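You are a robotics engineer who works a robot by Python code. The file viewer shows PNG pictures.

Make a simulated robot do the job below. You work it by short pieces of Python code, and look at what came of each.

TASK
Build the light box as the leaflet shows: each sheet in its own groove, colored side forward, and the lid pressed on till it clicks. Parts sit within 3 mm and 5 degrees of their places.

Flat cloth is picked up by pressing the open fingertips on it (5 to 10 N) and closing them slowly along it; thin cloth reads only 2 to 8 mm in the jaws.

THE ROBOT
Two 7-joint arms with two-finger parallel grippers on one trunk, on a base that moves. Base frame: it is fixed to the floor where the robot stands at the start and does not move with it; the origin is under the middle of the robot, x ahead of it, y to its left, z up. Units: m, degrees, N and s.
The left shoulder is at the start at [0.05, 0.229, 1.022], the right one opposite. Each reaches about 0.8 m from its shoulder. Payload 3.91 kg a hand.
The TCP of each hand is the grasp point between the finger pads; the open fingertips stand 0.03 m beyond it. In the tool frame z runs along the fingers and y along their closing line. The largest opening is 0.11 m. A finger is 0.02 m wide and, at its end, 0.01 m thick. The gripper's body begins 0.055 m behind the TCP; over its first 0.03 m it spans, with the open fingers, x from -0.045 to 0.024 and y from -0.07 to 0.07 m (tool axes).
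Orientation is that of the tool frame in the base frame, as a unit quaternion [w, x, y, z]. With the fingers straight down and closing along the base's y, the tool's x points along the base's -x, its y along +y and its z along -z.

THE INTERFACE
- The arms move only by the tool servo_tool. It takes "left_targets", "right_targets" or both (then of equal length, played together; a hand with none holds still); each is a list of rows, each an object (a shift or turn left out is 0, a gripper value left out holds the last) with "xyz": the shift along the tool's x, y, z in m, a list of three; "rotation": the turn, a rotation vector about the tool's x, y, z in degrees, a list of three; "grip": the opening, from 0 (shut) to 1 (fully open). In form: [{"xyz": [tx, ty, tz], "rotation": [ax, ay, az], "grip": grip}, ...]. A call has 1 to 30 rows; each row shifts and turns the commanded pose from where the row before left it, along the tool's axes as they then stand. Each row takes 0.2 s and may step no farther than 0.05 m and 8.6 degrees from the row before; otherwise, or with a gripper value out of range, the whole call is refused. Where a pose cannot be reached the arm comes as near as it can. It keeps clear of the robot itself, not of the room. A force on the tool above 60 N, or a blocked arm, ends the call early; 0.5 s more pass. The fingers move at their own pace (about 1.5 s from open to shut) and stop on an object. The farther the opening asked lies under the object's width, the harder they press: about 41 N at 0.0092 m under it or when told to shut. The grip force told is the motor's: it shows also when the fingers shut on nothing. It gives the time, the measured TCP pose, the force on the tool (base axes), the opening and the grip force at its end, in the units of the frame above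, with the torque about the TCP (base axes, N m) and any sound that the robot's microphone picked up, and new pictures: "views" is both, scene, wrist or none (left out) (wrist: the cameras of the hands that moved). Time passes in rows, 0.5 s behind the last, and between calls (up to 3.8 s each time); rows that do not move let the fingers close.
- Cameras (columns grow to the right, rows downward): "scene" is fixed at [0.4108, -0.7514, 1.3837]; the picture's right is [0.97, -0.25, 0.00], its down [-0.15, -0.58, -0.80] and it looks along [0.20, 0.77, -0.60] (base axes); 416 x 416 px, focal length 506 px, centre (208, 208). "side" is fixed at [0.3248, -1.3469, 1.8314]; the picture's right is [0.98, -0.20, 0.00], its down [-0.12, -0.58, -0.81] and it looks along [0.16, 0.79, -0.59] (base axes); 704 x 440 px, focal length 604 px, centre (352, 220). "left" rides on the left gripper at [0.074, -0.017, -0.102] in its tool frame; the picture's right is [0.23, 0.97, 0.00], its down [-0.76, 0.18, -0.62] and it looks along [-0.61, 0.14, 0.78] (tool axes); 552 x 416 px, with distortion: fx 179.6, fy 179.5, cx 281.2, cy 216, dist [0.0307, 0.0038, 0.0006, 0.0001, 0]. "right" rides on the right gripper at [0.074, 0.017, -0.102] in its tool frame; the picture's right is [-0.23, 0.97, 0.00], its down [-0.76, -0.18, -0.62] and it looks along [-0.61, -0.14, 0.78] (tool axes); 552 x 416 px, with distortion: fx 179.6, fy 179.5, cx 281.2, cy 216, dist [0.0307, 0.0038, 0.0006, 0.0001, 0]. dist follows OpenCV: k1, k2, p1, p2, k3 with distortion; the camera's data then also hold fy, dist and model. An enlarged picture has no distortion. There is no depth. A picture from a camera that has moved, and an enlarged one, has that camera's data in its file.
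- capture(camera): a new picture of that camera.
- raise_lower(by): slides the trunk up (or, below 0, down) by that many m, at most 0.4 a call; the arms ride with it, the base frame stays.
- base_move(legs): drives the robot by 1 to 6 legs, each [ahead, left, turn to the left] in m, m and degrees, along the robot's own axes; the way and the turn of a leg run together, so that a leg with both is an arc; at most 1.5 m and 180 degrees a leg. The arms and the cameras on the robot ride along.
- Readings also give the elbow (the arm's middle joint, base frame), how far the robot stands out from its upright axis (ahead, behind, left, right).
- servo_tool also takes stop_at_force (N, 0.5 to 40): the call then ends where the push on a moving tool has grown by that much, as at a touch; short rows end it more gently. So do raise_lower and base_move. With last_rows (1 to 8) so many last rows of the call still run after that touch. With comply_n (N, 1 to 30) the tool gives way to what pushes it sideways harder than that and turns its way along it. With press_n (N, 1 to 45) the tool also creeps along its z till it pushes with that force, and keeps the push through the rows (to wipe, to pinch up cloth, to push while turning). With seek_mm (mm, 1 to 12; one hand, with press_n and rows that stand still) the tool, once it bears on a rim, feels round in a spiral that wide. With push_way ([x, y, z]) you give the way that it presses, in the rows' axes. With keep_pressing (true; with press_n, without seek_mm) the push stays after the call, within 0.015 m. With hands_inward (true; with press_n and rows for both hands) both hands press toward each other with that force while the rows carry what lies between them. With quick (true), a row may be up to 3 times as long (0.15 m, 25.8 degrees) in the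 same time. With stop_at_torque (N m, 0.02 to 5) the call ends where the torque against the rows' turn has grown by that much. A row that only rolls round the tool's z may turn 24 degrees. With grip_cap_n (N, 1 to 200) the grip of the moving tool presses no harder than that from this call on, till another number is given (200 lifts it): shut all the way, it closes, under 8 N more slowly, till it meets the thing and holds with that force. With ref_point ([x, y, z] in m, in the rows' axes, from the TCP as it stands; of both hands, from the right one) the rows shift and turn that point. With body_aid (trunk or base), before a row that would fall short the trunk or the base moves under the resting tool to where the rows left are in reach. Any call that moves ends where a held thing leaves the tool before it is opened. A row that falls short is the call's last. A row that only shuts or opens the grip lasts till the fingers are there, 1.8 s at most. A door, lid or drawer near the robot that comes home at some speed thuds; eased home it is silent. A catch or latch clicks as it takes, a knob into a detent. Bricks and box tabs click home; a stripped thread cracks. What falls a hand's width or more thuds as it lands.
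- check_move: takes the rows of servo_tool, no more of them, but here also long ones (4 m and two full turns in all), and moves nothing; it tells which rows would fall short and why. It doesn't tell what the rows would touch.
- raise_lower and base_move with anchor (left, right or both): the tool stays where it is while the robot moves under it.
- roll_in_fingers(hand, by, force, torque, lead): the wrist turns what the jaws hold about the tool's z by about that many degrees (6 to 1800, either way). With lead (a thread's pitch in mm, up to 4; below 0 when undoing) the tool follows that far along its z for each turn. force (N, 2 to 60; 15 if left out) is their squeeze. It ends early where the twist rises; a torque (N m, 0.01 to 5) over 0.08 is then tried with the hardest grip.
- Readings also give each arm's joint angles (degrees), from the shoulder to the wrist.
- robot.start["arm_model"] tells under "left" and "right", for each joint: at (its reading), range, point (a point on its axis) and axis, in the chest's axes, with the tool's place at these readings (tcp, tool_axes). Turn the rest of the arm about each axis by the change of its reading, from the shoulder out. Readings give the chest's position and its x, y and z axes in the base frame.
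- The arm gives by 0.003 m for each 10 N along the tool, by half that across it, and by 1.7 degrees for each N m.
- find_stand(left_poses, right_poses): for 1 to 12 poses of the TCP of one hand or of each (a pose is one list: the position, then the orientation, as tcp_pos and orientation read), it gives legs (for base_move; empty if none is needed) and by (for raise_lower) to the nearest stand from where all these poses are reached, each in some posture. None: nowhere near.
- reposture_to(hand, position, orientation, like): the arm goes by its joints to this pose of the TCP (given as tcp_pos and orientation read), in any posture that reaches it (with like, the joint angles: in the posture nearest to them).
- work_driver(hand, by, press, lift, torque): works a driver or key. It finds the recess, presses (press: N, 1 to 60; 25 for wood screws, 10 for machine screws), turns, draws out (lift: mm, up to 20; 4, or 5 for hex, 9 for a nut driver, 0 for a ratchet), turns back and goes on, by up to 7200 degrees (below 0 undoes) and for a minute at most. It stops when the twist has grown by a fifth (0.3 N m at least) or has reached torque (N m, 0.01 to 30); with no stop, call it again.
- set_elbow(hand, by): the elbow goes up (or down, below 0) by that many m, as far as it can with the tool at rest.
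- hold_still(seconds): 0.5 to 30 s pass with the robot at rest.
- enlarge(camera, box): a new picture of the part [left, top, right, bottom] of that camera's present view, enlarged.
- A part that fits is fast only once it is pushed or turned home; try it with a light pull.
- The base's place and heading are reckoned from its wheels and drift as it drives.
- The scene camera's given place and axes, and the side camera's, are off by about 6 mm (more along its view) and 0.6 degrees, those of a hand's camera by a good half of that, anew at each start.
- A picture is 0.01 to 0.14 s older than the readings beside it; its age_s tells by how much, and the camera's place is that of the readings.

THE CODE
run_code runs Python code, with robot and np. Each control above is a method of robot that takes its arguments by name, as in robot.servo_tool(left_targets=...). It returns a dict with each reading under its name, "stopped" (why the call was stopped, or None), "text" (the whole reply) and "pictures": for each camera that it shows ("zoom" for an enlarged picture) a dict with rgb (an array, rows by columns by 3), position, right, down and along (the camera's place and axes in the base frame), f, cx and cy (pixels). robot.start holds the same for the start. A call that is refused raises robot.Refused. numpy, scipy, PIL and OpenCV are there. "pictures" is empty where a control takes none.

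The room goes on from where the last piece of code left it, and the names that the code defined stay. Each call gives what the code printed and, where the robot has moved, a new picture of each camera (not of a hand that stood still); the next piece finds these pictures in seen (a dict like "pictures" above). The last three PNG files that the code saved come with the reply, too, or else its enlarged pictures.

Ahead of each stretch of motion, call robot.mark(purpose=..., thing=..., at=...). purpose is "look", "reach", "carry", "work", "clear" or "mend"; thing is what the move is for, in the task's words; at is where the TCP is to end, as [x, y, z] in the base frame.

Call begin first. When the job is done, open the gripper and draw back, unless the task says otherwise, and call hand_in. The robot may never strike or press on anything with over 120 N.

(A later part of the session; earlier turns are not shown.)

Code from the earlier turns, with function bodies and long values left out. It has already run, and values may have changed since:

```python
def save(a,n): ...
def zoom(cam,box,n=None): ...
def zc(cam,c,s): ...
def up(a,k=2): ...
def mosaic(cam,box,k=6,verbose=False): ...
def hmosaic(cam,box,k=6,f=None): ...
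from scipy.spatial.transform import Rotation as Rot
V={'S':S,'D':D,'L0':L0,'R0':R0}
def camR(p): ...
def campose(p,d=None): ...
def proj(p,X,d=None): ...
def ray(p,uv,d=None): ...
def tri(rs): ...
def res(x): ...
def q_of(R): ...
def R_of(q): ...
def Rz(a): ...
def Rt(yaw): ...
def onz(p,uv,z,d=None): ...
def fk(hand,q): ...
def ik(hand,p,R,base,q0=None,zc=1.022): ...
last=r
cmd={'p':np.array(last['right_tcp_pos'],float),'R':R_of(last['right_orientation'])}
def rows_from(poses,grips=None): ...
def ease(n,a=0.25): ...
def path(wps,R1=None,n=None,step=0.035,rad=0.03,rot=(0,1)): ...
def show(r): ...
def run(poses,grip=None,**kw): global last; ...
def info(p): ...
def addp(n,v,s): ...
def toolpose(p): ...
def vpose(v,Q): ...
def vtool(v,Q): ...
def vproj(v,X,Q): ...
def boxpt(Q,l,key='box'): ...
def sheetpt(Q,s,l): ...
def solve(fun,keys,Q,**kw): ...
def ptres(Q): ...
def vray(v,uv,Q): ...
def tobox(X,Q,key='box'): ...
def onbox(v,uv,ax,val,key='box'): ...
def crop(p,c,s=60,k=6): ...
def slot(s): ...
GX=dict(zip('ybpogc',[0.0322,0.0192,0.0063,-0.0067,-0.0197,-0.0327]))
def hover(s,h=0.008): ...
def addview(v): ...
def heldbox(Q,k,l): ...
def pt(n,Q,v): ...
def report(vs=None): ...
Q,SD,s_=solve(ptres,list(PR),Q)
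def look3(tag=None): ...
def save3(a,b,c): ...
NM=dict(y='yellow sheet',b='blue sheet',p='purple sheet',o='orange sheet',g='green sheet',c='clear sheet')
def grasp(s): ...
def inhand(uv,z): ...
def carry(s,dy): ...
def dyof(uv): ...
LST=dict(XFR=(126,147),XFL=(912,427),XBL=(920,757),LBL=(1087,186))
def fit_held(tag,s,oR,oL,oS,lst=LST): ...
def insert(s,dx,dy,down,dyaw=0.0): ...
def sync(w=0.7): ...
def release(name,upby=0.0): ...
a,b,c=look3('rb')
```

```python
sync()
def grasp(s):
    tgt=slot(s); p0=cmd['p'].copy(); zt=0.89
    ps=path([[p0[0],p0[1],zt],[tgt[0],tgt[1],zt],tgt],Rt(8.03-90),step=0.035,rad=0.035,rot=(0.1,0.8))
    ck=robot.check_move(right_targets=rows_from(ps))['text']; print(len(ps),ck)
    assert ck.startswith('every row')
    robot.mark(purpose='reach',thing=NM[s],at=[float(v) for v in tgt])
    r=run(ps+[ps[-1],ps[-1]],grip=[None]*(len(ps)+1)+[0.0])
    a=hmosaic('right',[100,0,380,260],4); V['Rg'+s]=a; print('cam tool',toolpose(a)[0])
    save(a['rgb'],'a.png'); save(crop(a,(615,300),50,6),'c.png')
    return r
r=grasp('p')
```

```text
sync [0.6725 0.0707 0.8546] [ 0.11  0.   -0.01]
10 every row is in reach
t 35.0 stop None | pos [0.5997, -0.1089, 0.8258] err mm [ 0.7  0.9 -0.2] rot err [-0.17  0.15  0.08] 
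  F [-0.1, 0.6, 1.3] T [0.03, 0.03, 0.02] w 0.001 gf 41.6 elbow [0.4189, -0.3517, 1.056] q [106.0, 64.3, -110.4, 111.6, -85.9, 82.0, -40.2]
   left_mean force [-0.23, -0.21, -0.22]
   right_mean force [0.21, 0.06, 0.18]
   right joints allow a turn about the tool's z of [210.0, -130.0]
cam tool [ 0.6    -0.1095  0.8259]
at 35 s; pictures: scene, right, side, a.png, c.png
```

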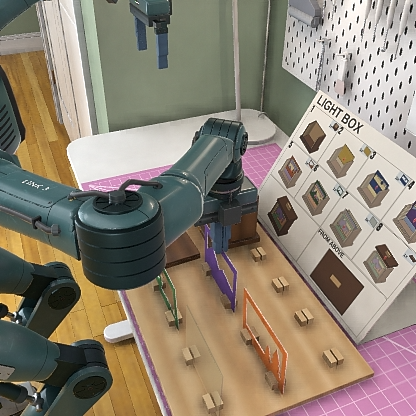

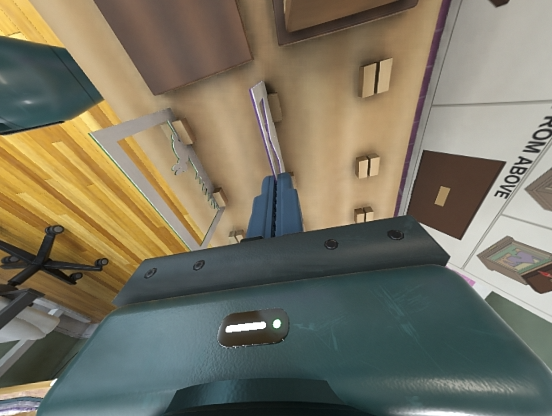

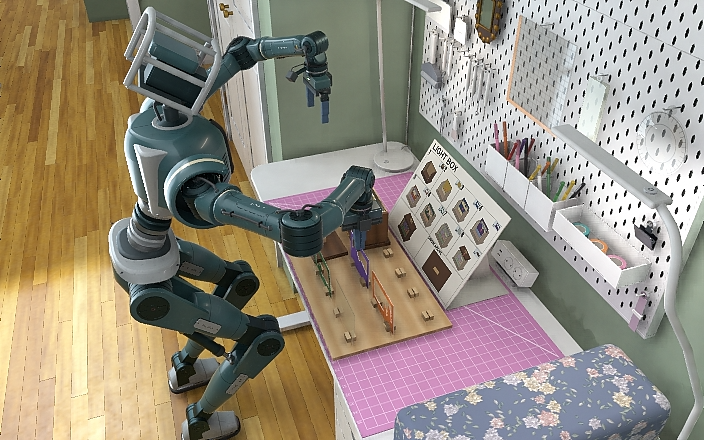

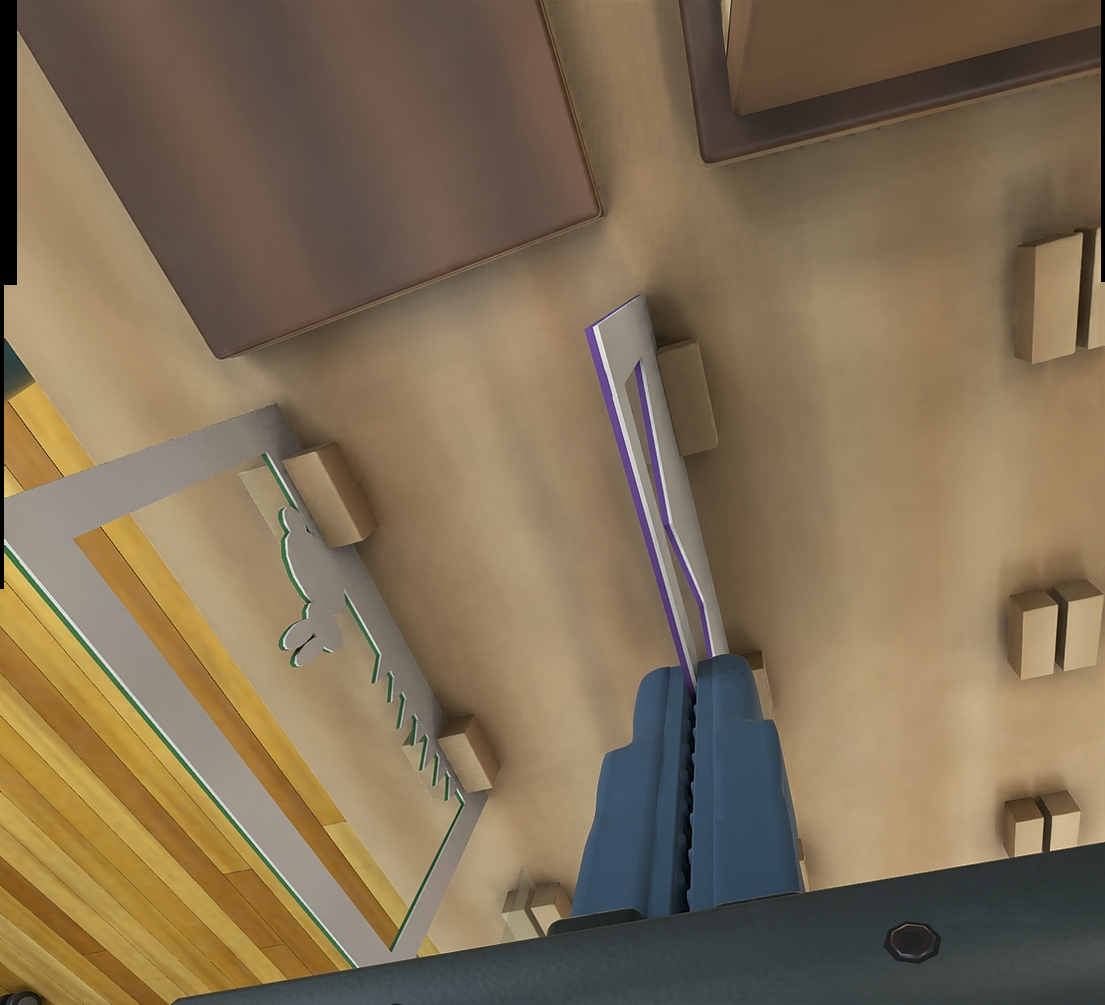

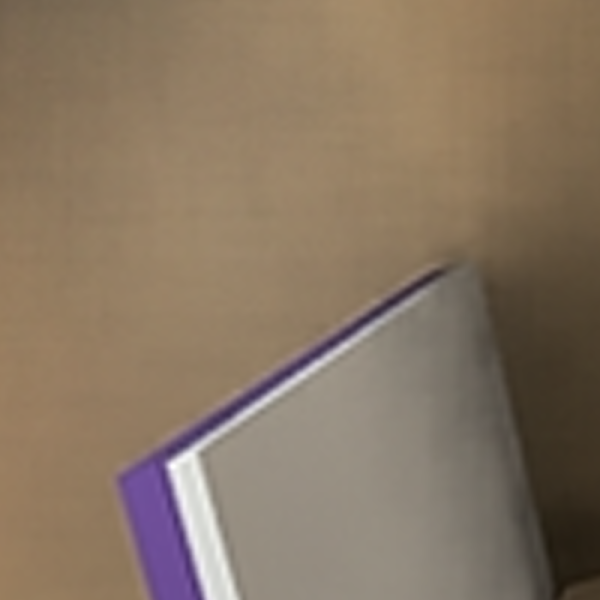

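```python
print(dyof((644.2,293.3)))
r=carry('p',dyof((644.2,293.3))-0.0008)
```

```text
0.0006421850555979975
[0.6599 0.0701 0.9483]
13 every row is in reach
t 38.0 stop None | pos [0.6592, 0.069, 0.9473] err mm [-0.7 -1.1 -1. ] rot err [-0.09  0.24 -0.11] 
  F [0.0, 0.0, -0.1] T [0.0, -0.01, 0.04] w 0.0009 gf 40.9 elbow [0.5095, -0.1881, 1.1194] q [111.1, 28.5, -101.2, 81.1, -71.4, 92.2, -31.8]
   right joints allow a turn about the tool's z of [220.0, -140.0]
cam tool [0.6612 0.07   0.9478] 713 829 1594 1028
at 38 s; pictures: scene, right, side, a.png, b.png, c.png
```

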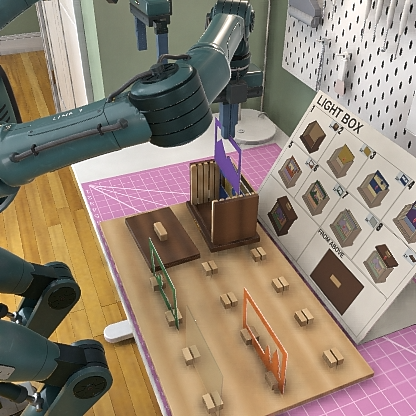

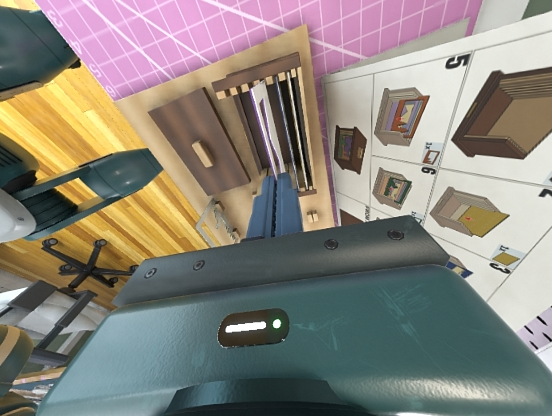

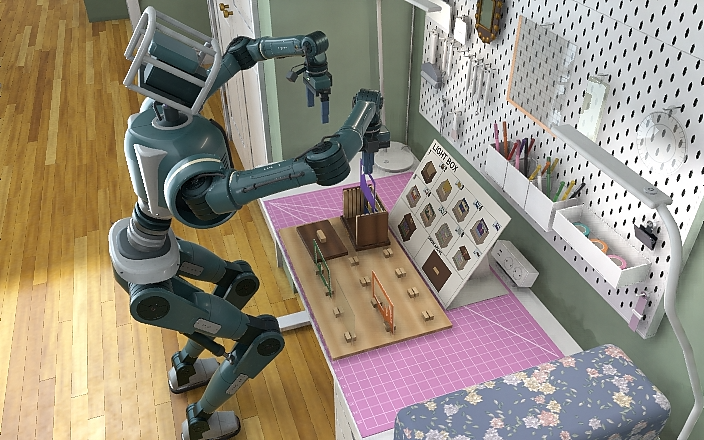

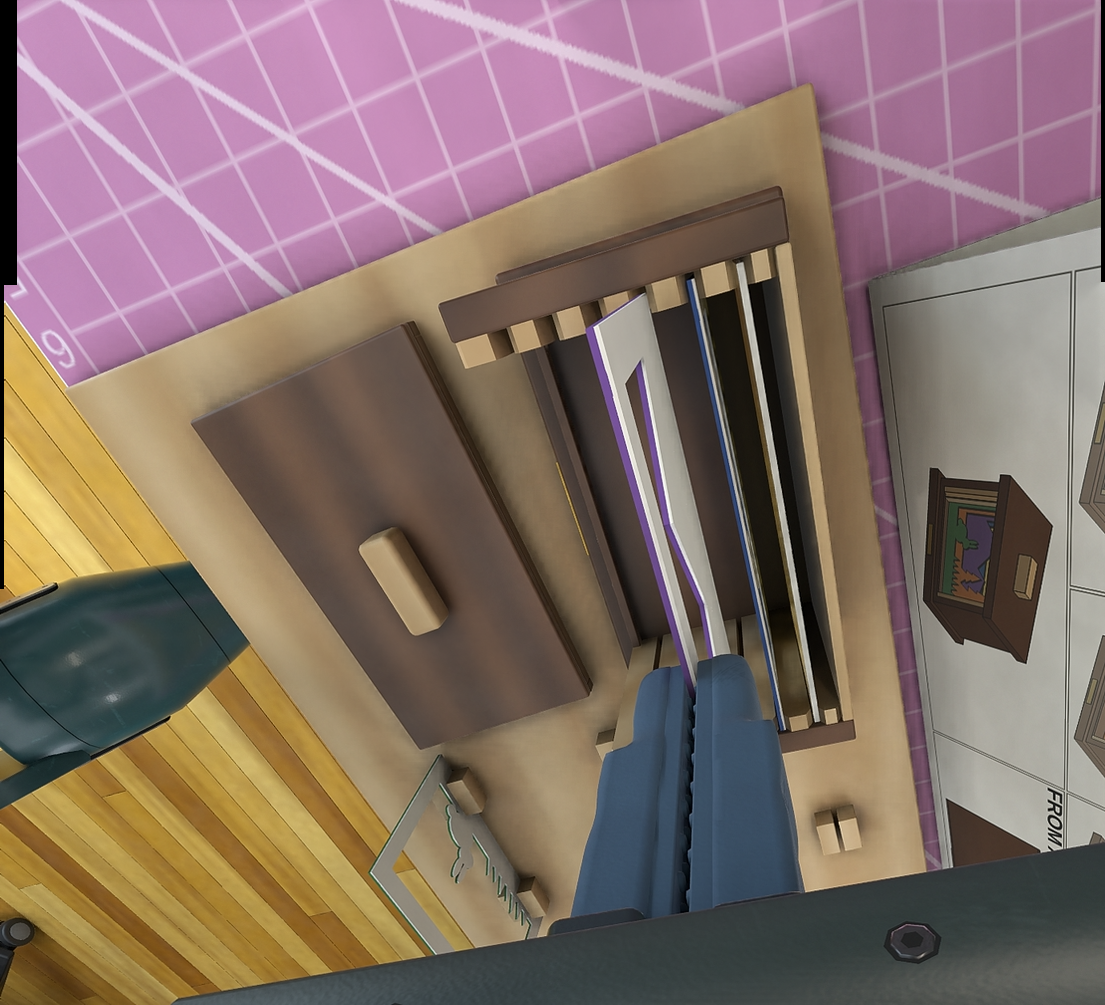

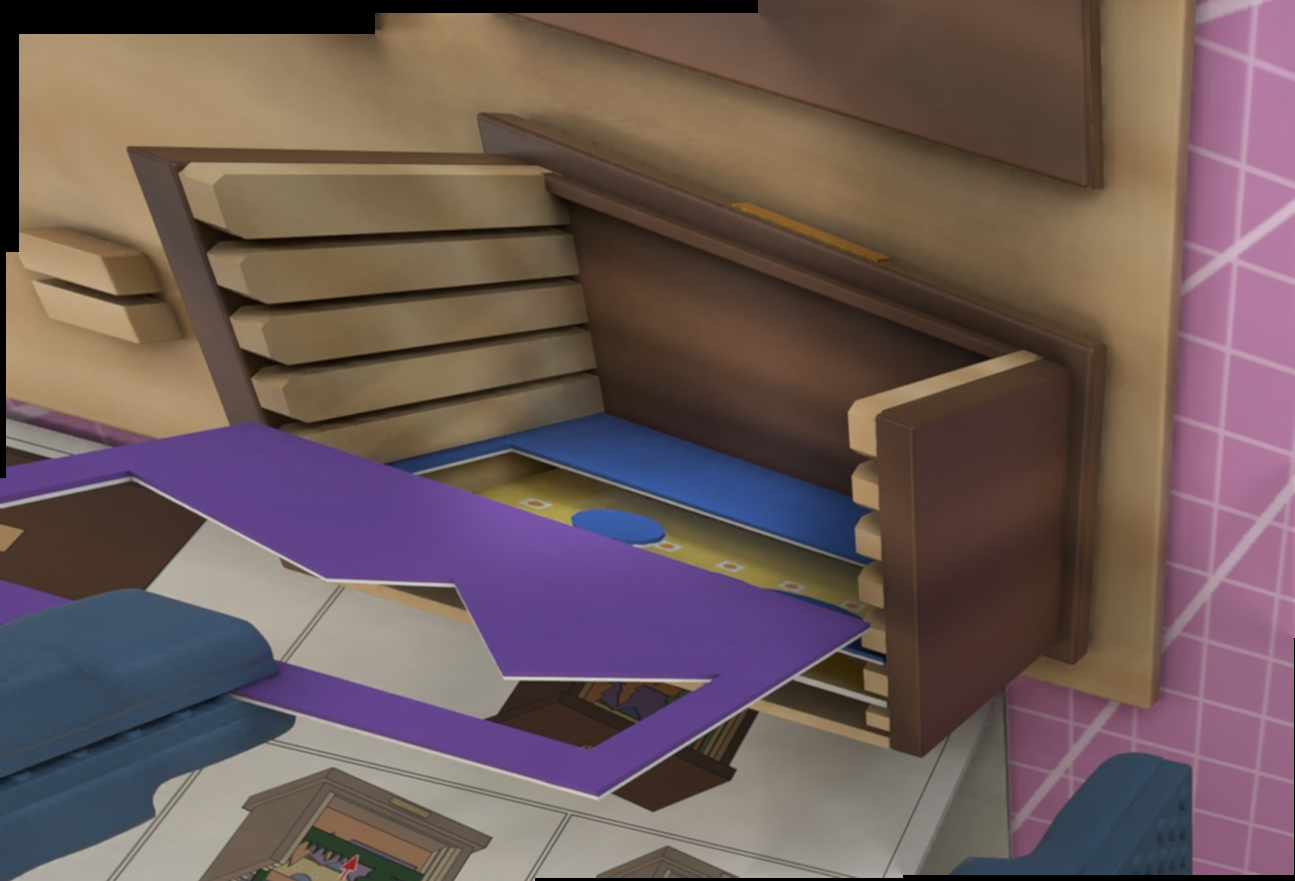

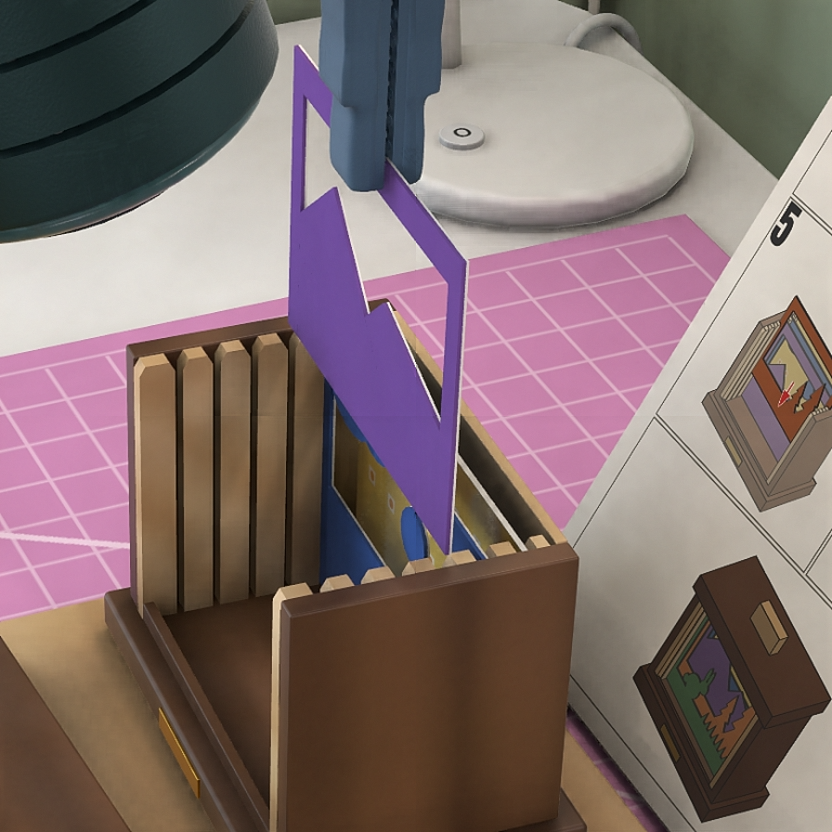

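```python
h=fit_held('hp','p',dict(XFL=(438,305),XBL=(784,196),XfL=(453,344),XbL=(790,242),XBR=(856,738),LFL=(191,423),LBL=(404,323),LBR=(587,694),LFR=(419,749),hTL=(585,329),hTLb=(598,325),hBLb=(644,293)),
 dict(hBR=(255,422),hBL=(870,623),hTL=(596,793)),dict(hTL=(295,46),hTR=(463,262),hBL=(288,322),hBR=(447,555)))
```

```text
dx 0.78 dy -0.33 z 4.31 rot [ 0.36  0.39 -0.03] maxres 2.088824820783884 tool-cmd [ 1.4 -0.3 -0.5] tips over rim 95.04966621519218
at 38 s; pictures: none, as the robot has not moved
```

```python
r=insert('p',-0.0007,0.0006,0.0928)
```

```text
t 42.6 stop None | pos [0.6591, 0.0698, 0.8552] err mm [-0.  -0.8 -0.3] rot err [-0.09  0.24  0.05] 
  F [0.1, -0.4, 0.5] T [-0.03, -0.02, 0.02] w 0.0009 gf 40.7 elbow [0.5182, -0.1923, 1.0806] q [103.6, 29.6, -105.9, 85.4, -77.3, 82.2, -29.7]
   right joints allow a turn about the tool's z of [210.0, -140.0]
cam tool [0.6599 0.0694 0.855 ] 713 829 1594 1028
at 43 s; pictures: scene, right, side, a.png, b.png
```

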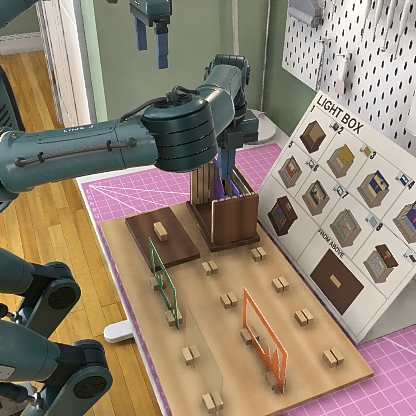

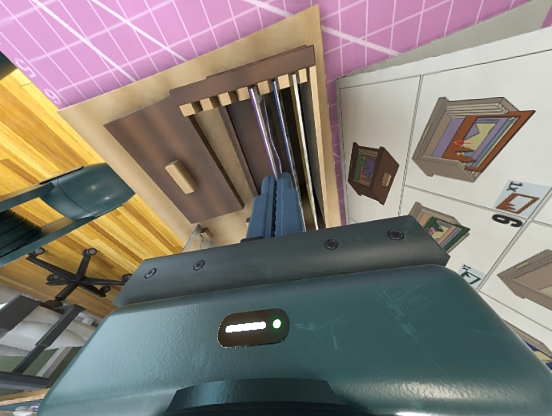

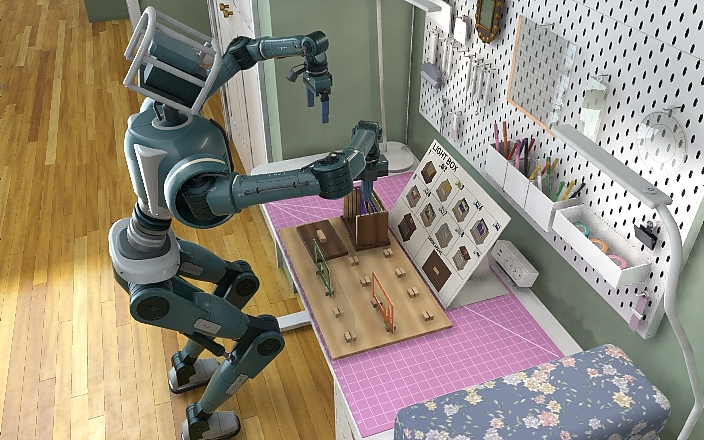

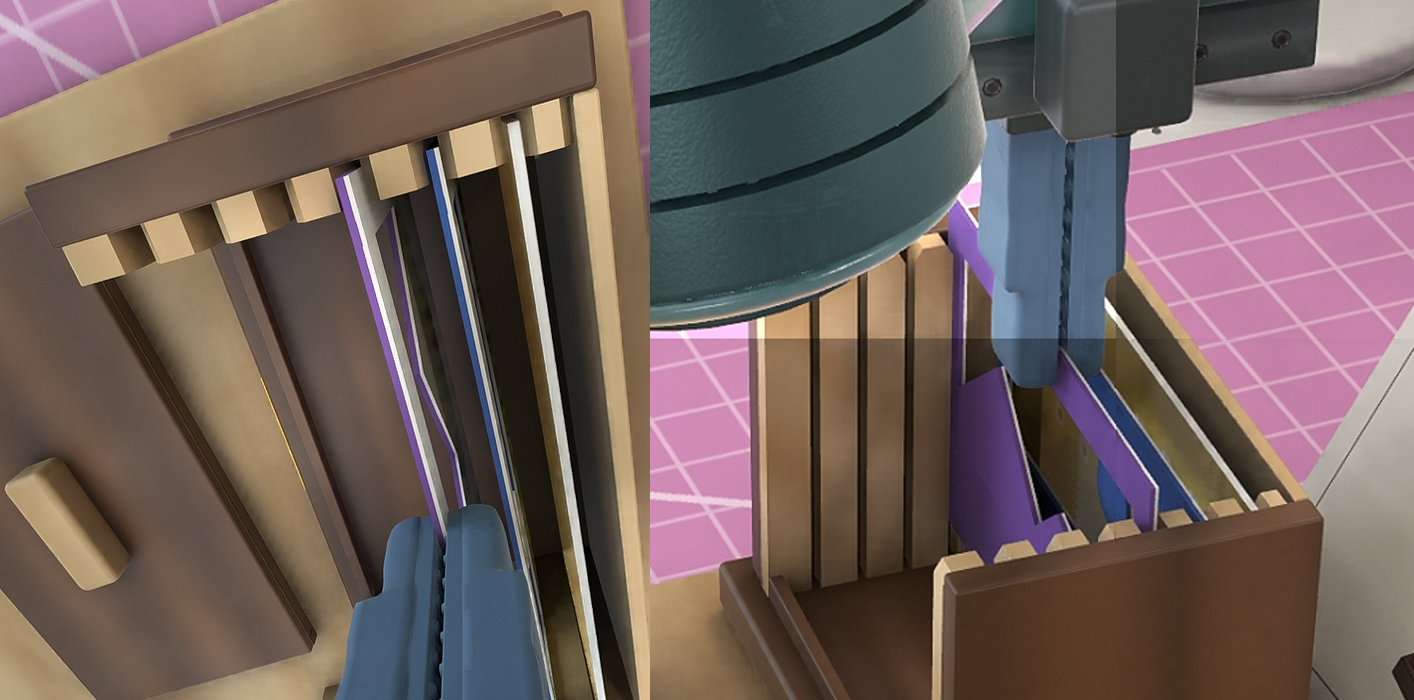

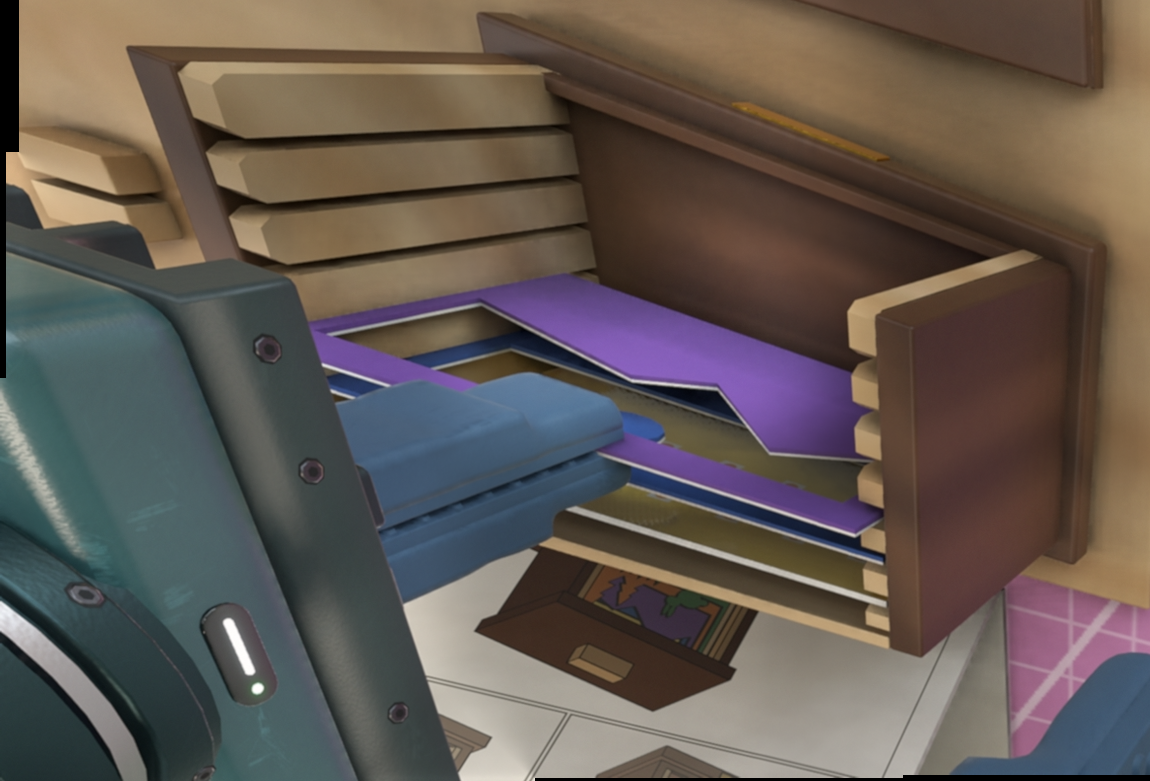

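```python
r=release('purple sheet')
b=hmosaic('left',[0,40,230,190],6); save(b['rgb'][100:,:1150],'b.png')
sync(0.5)
r=grasp('o')
```

```text
t 43.4 stop None | pos [0.659, 0.0698, 0.8551] err mm [-0.1 -0.8 -0.4] rot err [-0.09  0.24  0.05] 
  F [-0.1, -0.4, -0.2] T [0.03, 0.03, -0.01] w 0.0197 gf 0.0 elbow [0.5182, -0.1923, 1.0806] q [103.5, 29.6, -105.9, 85.4, -77.3, 82.2, -29.6]
   left_mean force [0.0, 0.02, 0.27]
   right_mean force [0.06, -0.16, -0.23]
   right joints allow a turn about the tool's z of [210.0, -140.0]
sync [0.6598 0.0696 0.8554] [-0.04  0.27  0.08]
16 every row is in reach
t 47.6 stop None | pos [0.6227, -0.282, 0.8269] err mm [-0.9  1.1  0.9] rot err [-0.06 -0.25  0.25] 
  F [0.2, -0.3, -1.1] T [-0.04, 0.02, 0.0] w 0.0007 gf 41.0 elbow [0.3443, -0.3997, 1.0322] q [104.6, 82.0, -107.2, 97.3, -88.5, 87.0, -71.1]
   left_mean force [-0.03, -0.05, 0.1]
   right_mean force [-0.07, 0.02, -0.22]
   right joints allow a turn about the tool's z of [240.0, -100.0]
cam tool [ 0.6246 -0.2824  0.8271]
at 48 s; pictures: scene, right, side, b.png, a.png, c.png
```

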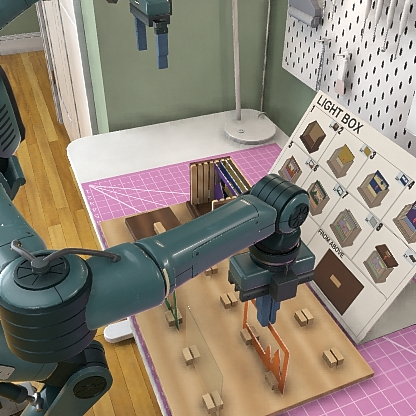

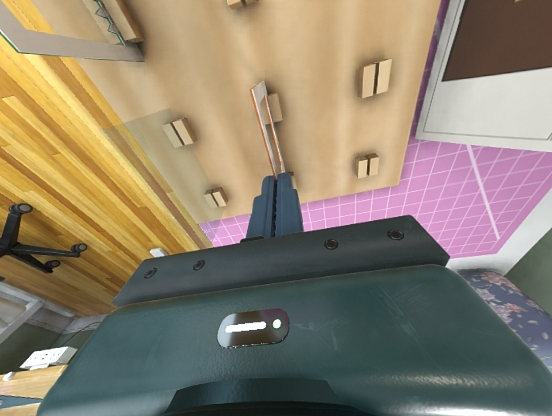

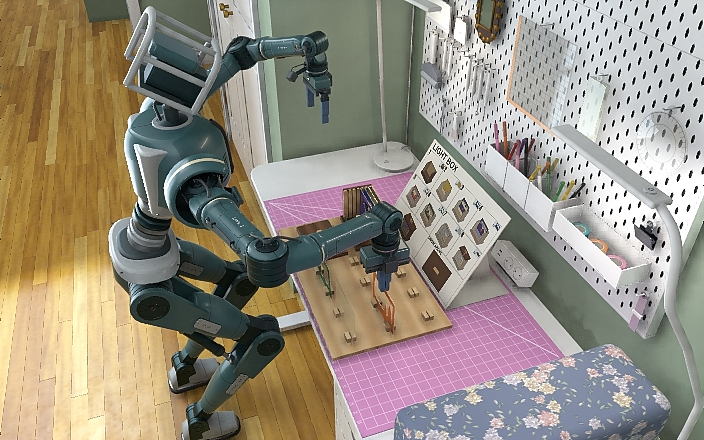

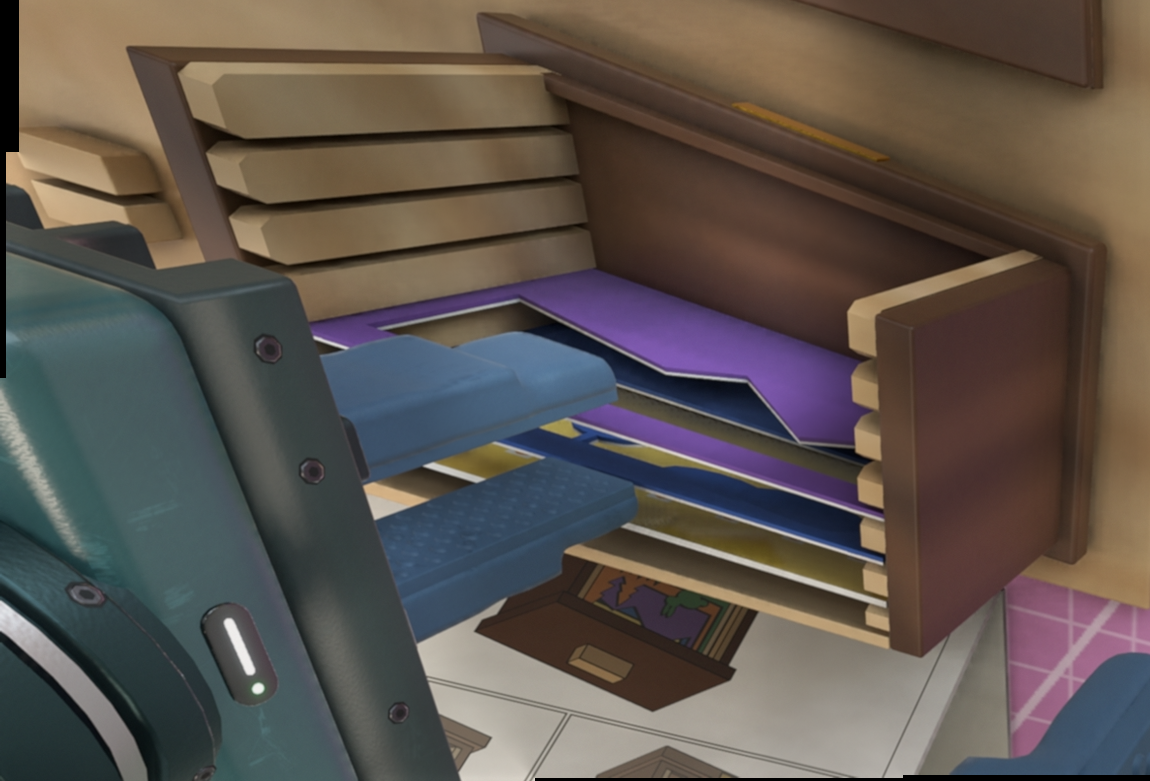

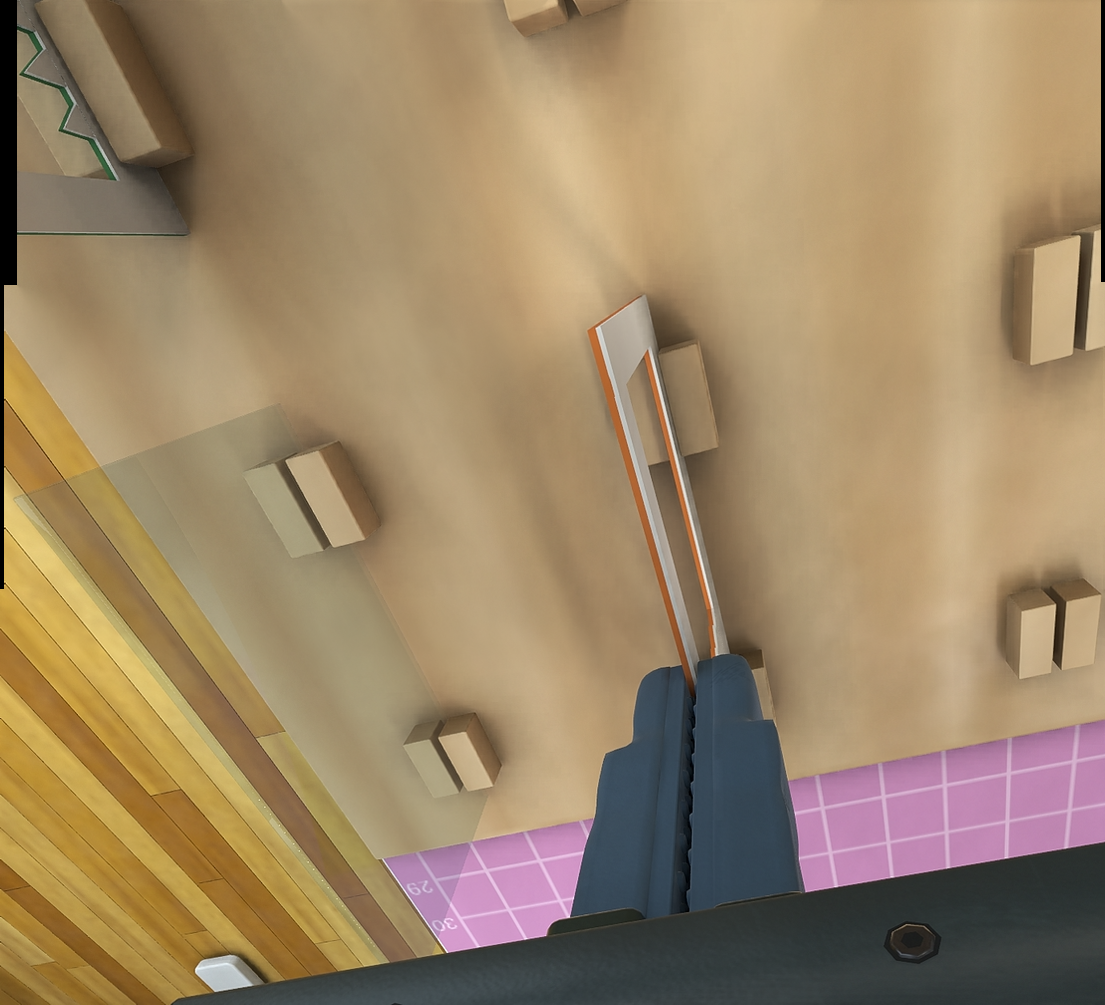

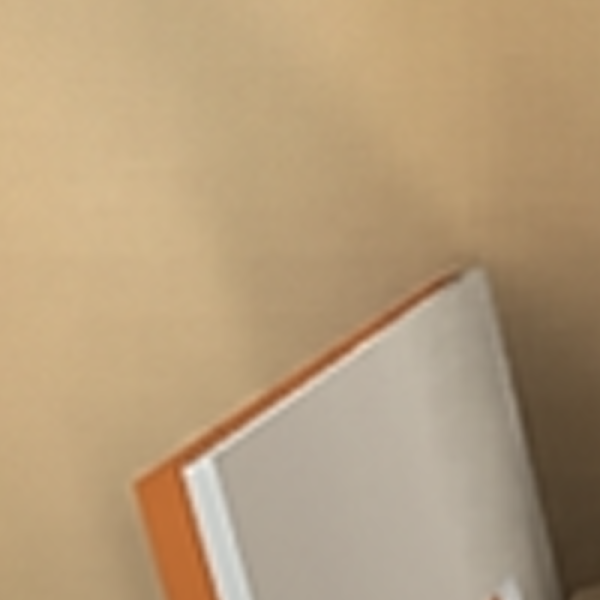

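```python
uv=(565+485/6,250+266/6); print(dyof(uv))
r=carry('o',dyof(uv)-0.0008)
```

```text
0.0009400396162294474
[0.6469 0.0692 0.9483]
20 every row is in reach
t 51.9 stop None | pos [0.6469, 0.0689, 0.9484] err mm [ 0.  -0.3  0.1] rot err [-0.15 -0.17  0.22] 
  F [0.4, -0.4, -1.1] T [-0.01, -0.01, 0.0] w 0.0009 gf 40.9 elbow [0.5038, -0.1941, 1.1253] q [112.2, 29.6, -101.6, 84.9, -71.0, 91.6, -29.7]
   right joints allow a turn about the tool's z of [220.0, -140.0]
cam tool [0.6466 0.0688 0.9473] 713 829 1594 1028
at 52 s; pictures: scene, right, side, a.png, b.png, c.png
```

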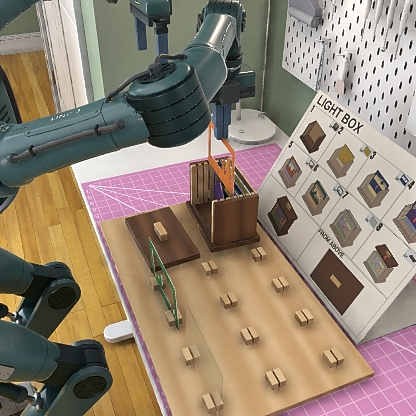

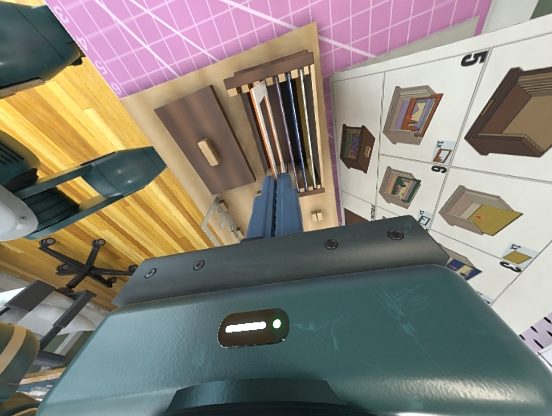

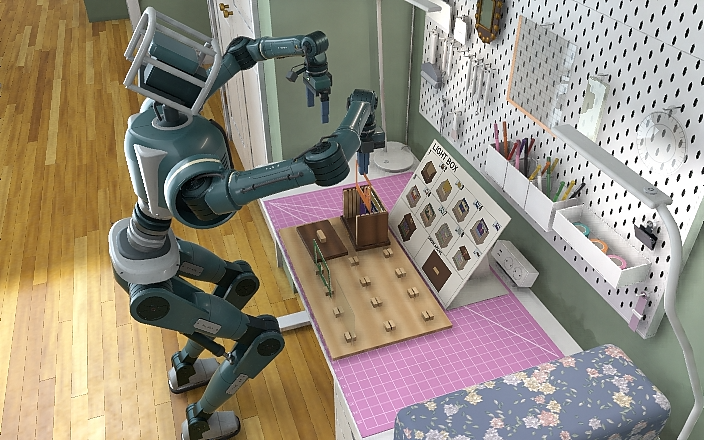

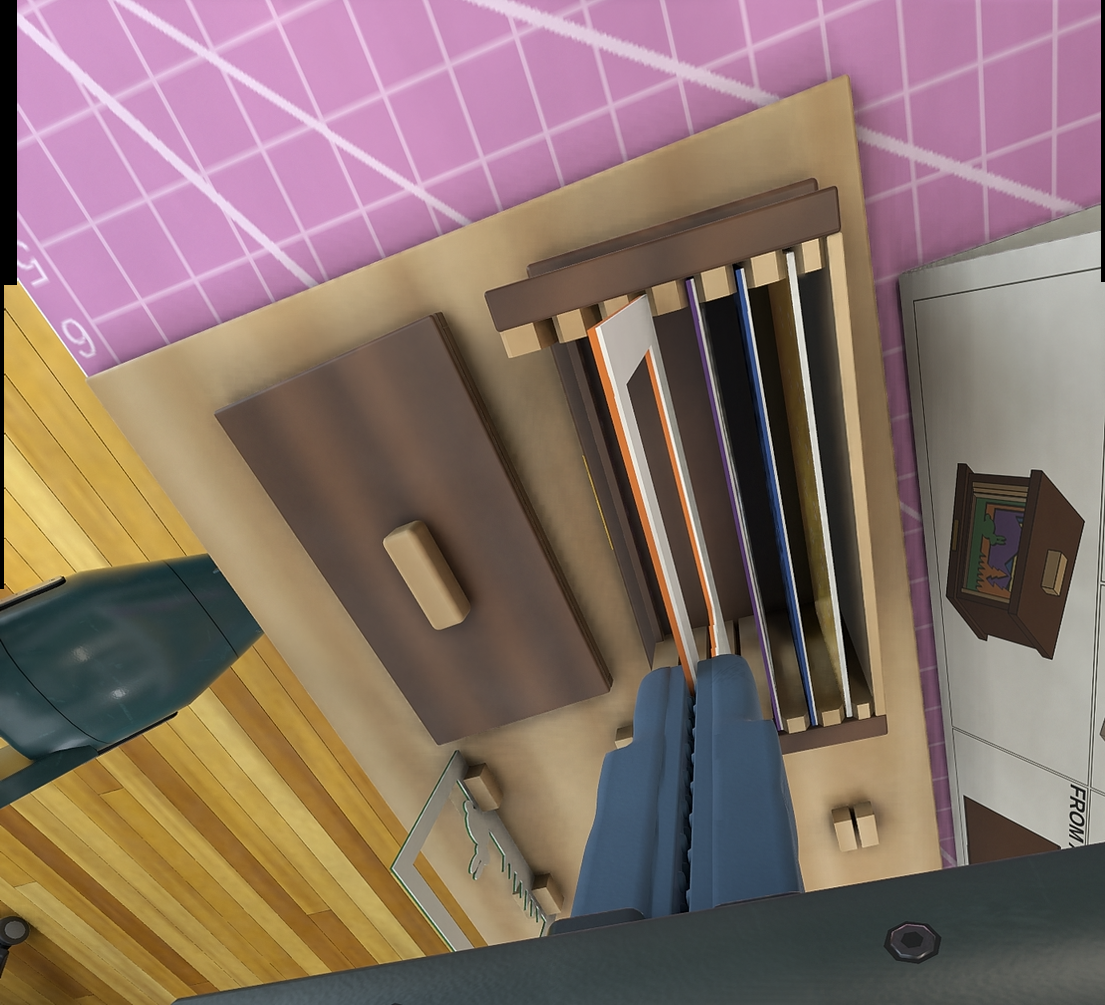

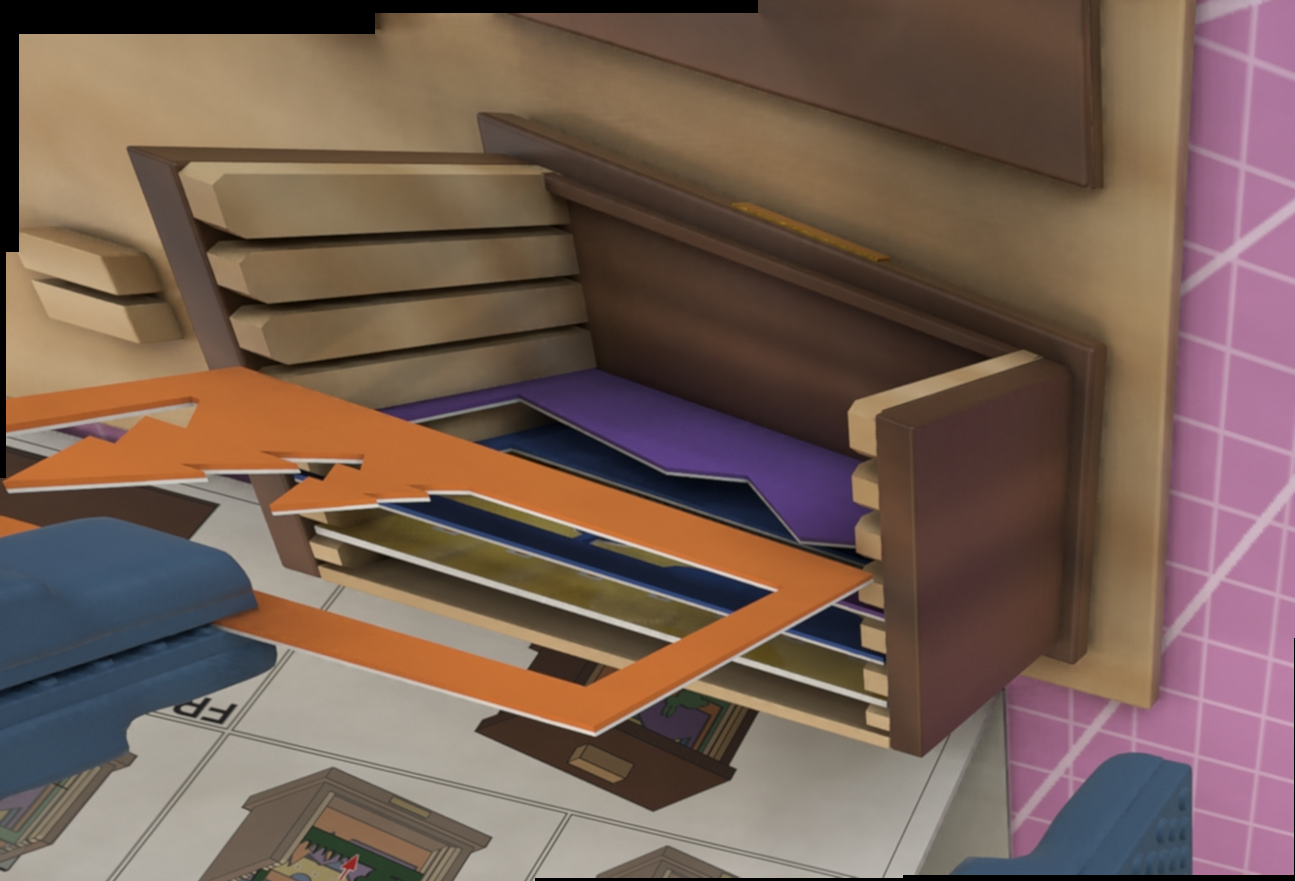

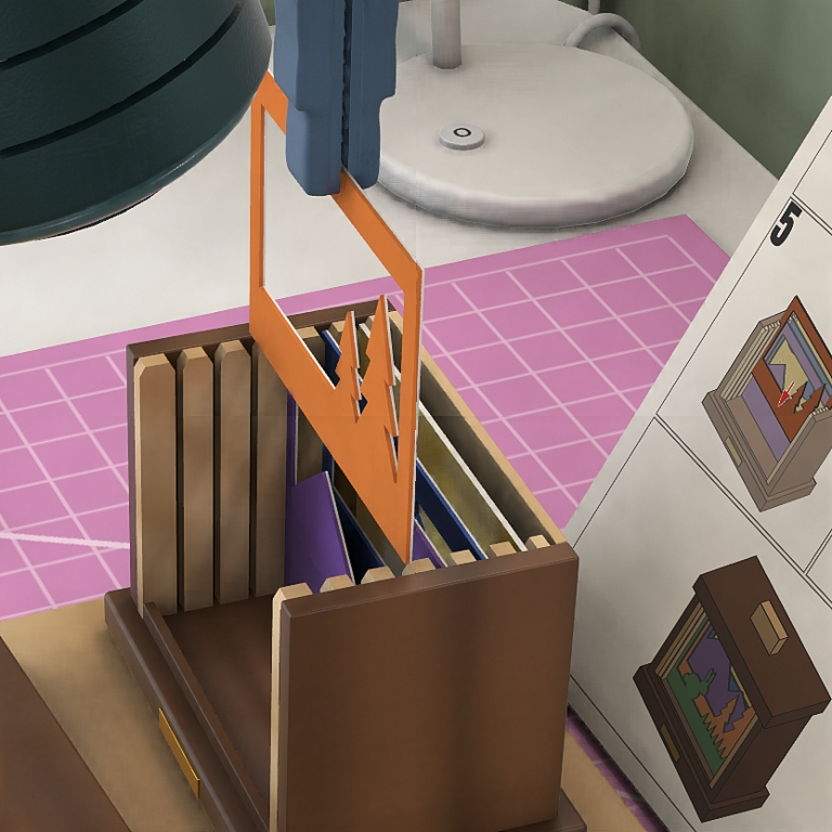

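```python
h=fit_held('ho','o',dict(XFL=(483,292),XBL=(836,185),XfL=(498,333),XbL=(841,231),XBR=(888,734),LFL=(215,414),LBL=(434,314),LBR=(608,692),LFR=(439,745),hTL=(587,330),hTLb=(600,326),hBLb=(646,294)),
 dict(hBR=(242,367),hBL=(872,576),hTL=(596,730)),dict(hTR=(419,269),hBL=(249,331),hBR=(408,564)))
```

```text
dx 1.32 dy 0.16 z 3.16 rot [0.11 0.03 0.2 ] maxres 3.4373267820664637 tool-cmd [ 1.1  0.5 -0.7] tips over rim 94.8089352625876
at 52 s; pictures: none, as the robot has not moved
```

```python
r=insert('o',-0.0009,0.0001,0.0928,-0.1)
```

```text
t 56.5 stop None | pos [0.6461, 0.07, 0.8559] err mm [0.1 0.7 0.4] rot err [-0.07 -0.25 -0.17] 
  F [1.4, -0.6, 0.1] T [0.01, 0.02, -0.01] w 0.0009 gf 40.7 elbow [0.518, -0.199, 1.0831] q [103.7, 30.8, -105.1, 89.2, -78.2, 82.4, -26.8]
   right joints allow a turn about the tool's z of [210.0, -140.0]
cam tool [0.6472 0.0705 0.8562] 713 829 1594 1028
at 56 s; pictures: scene, right, side, a.png, b.png
```

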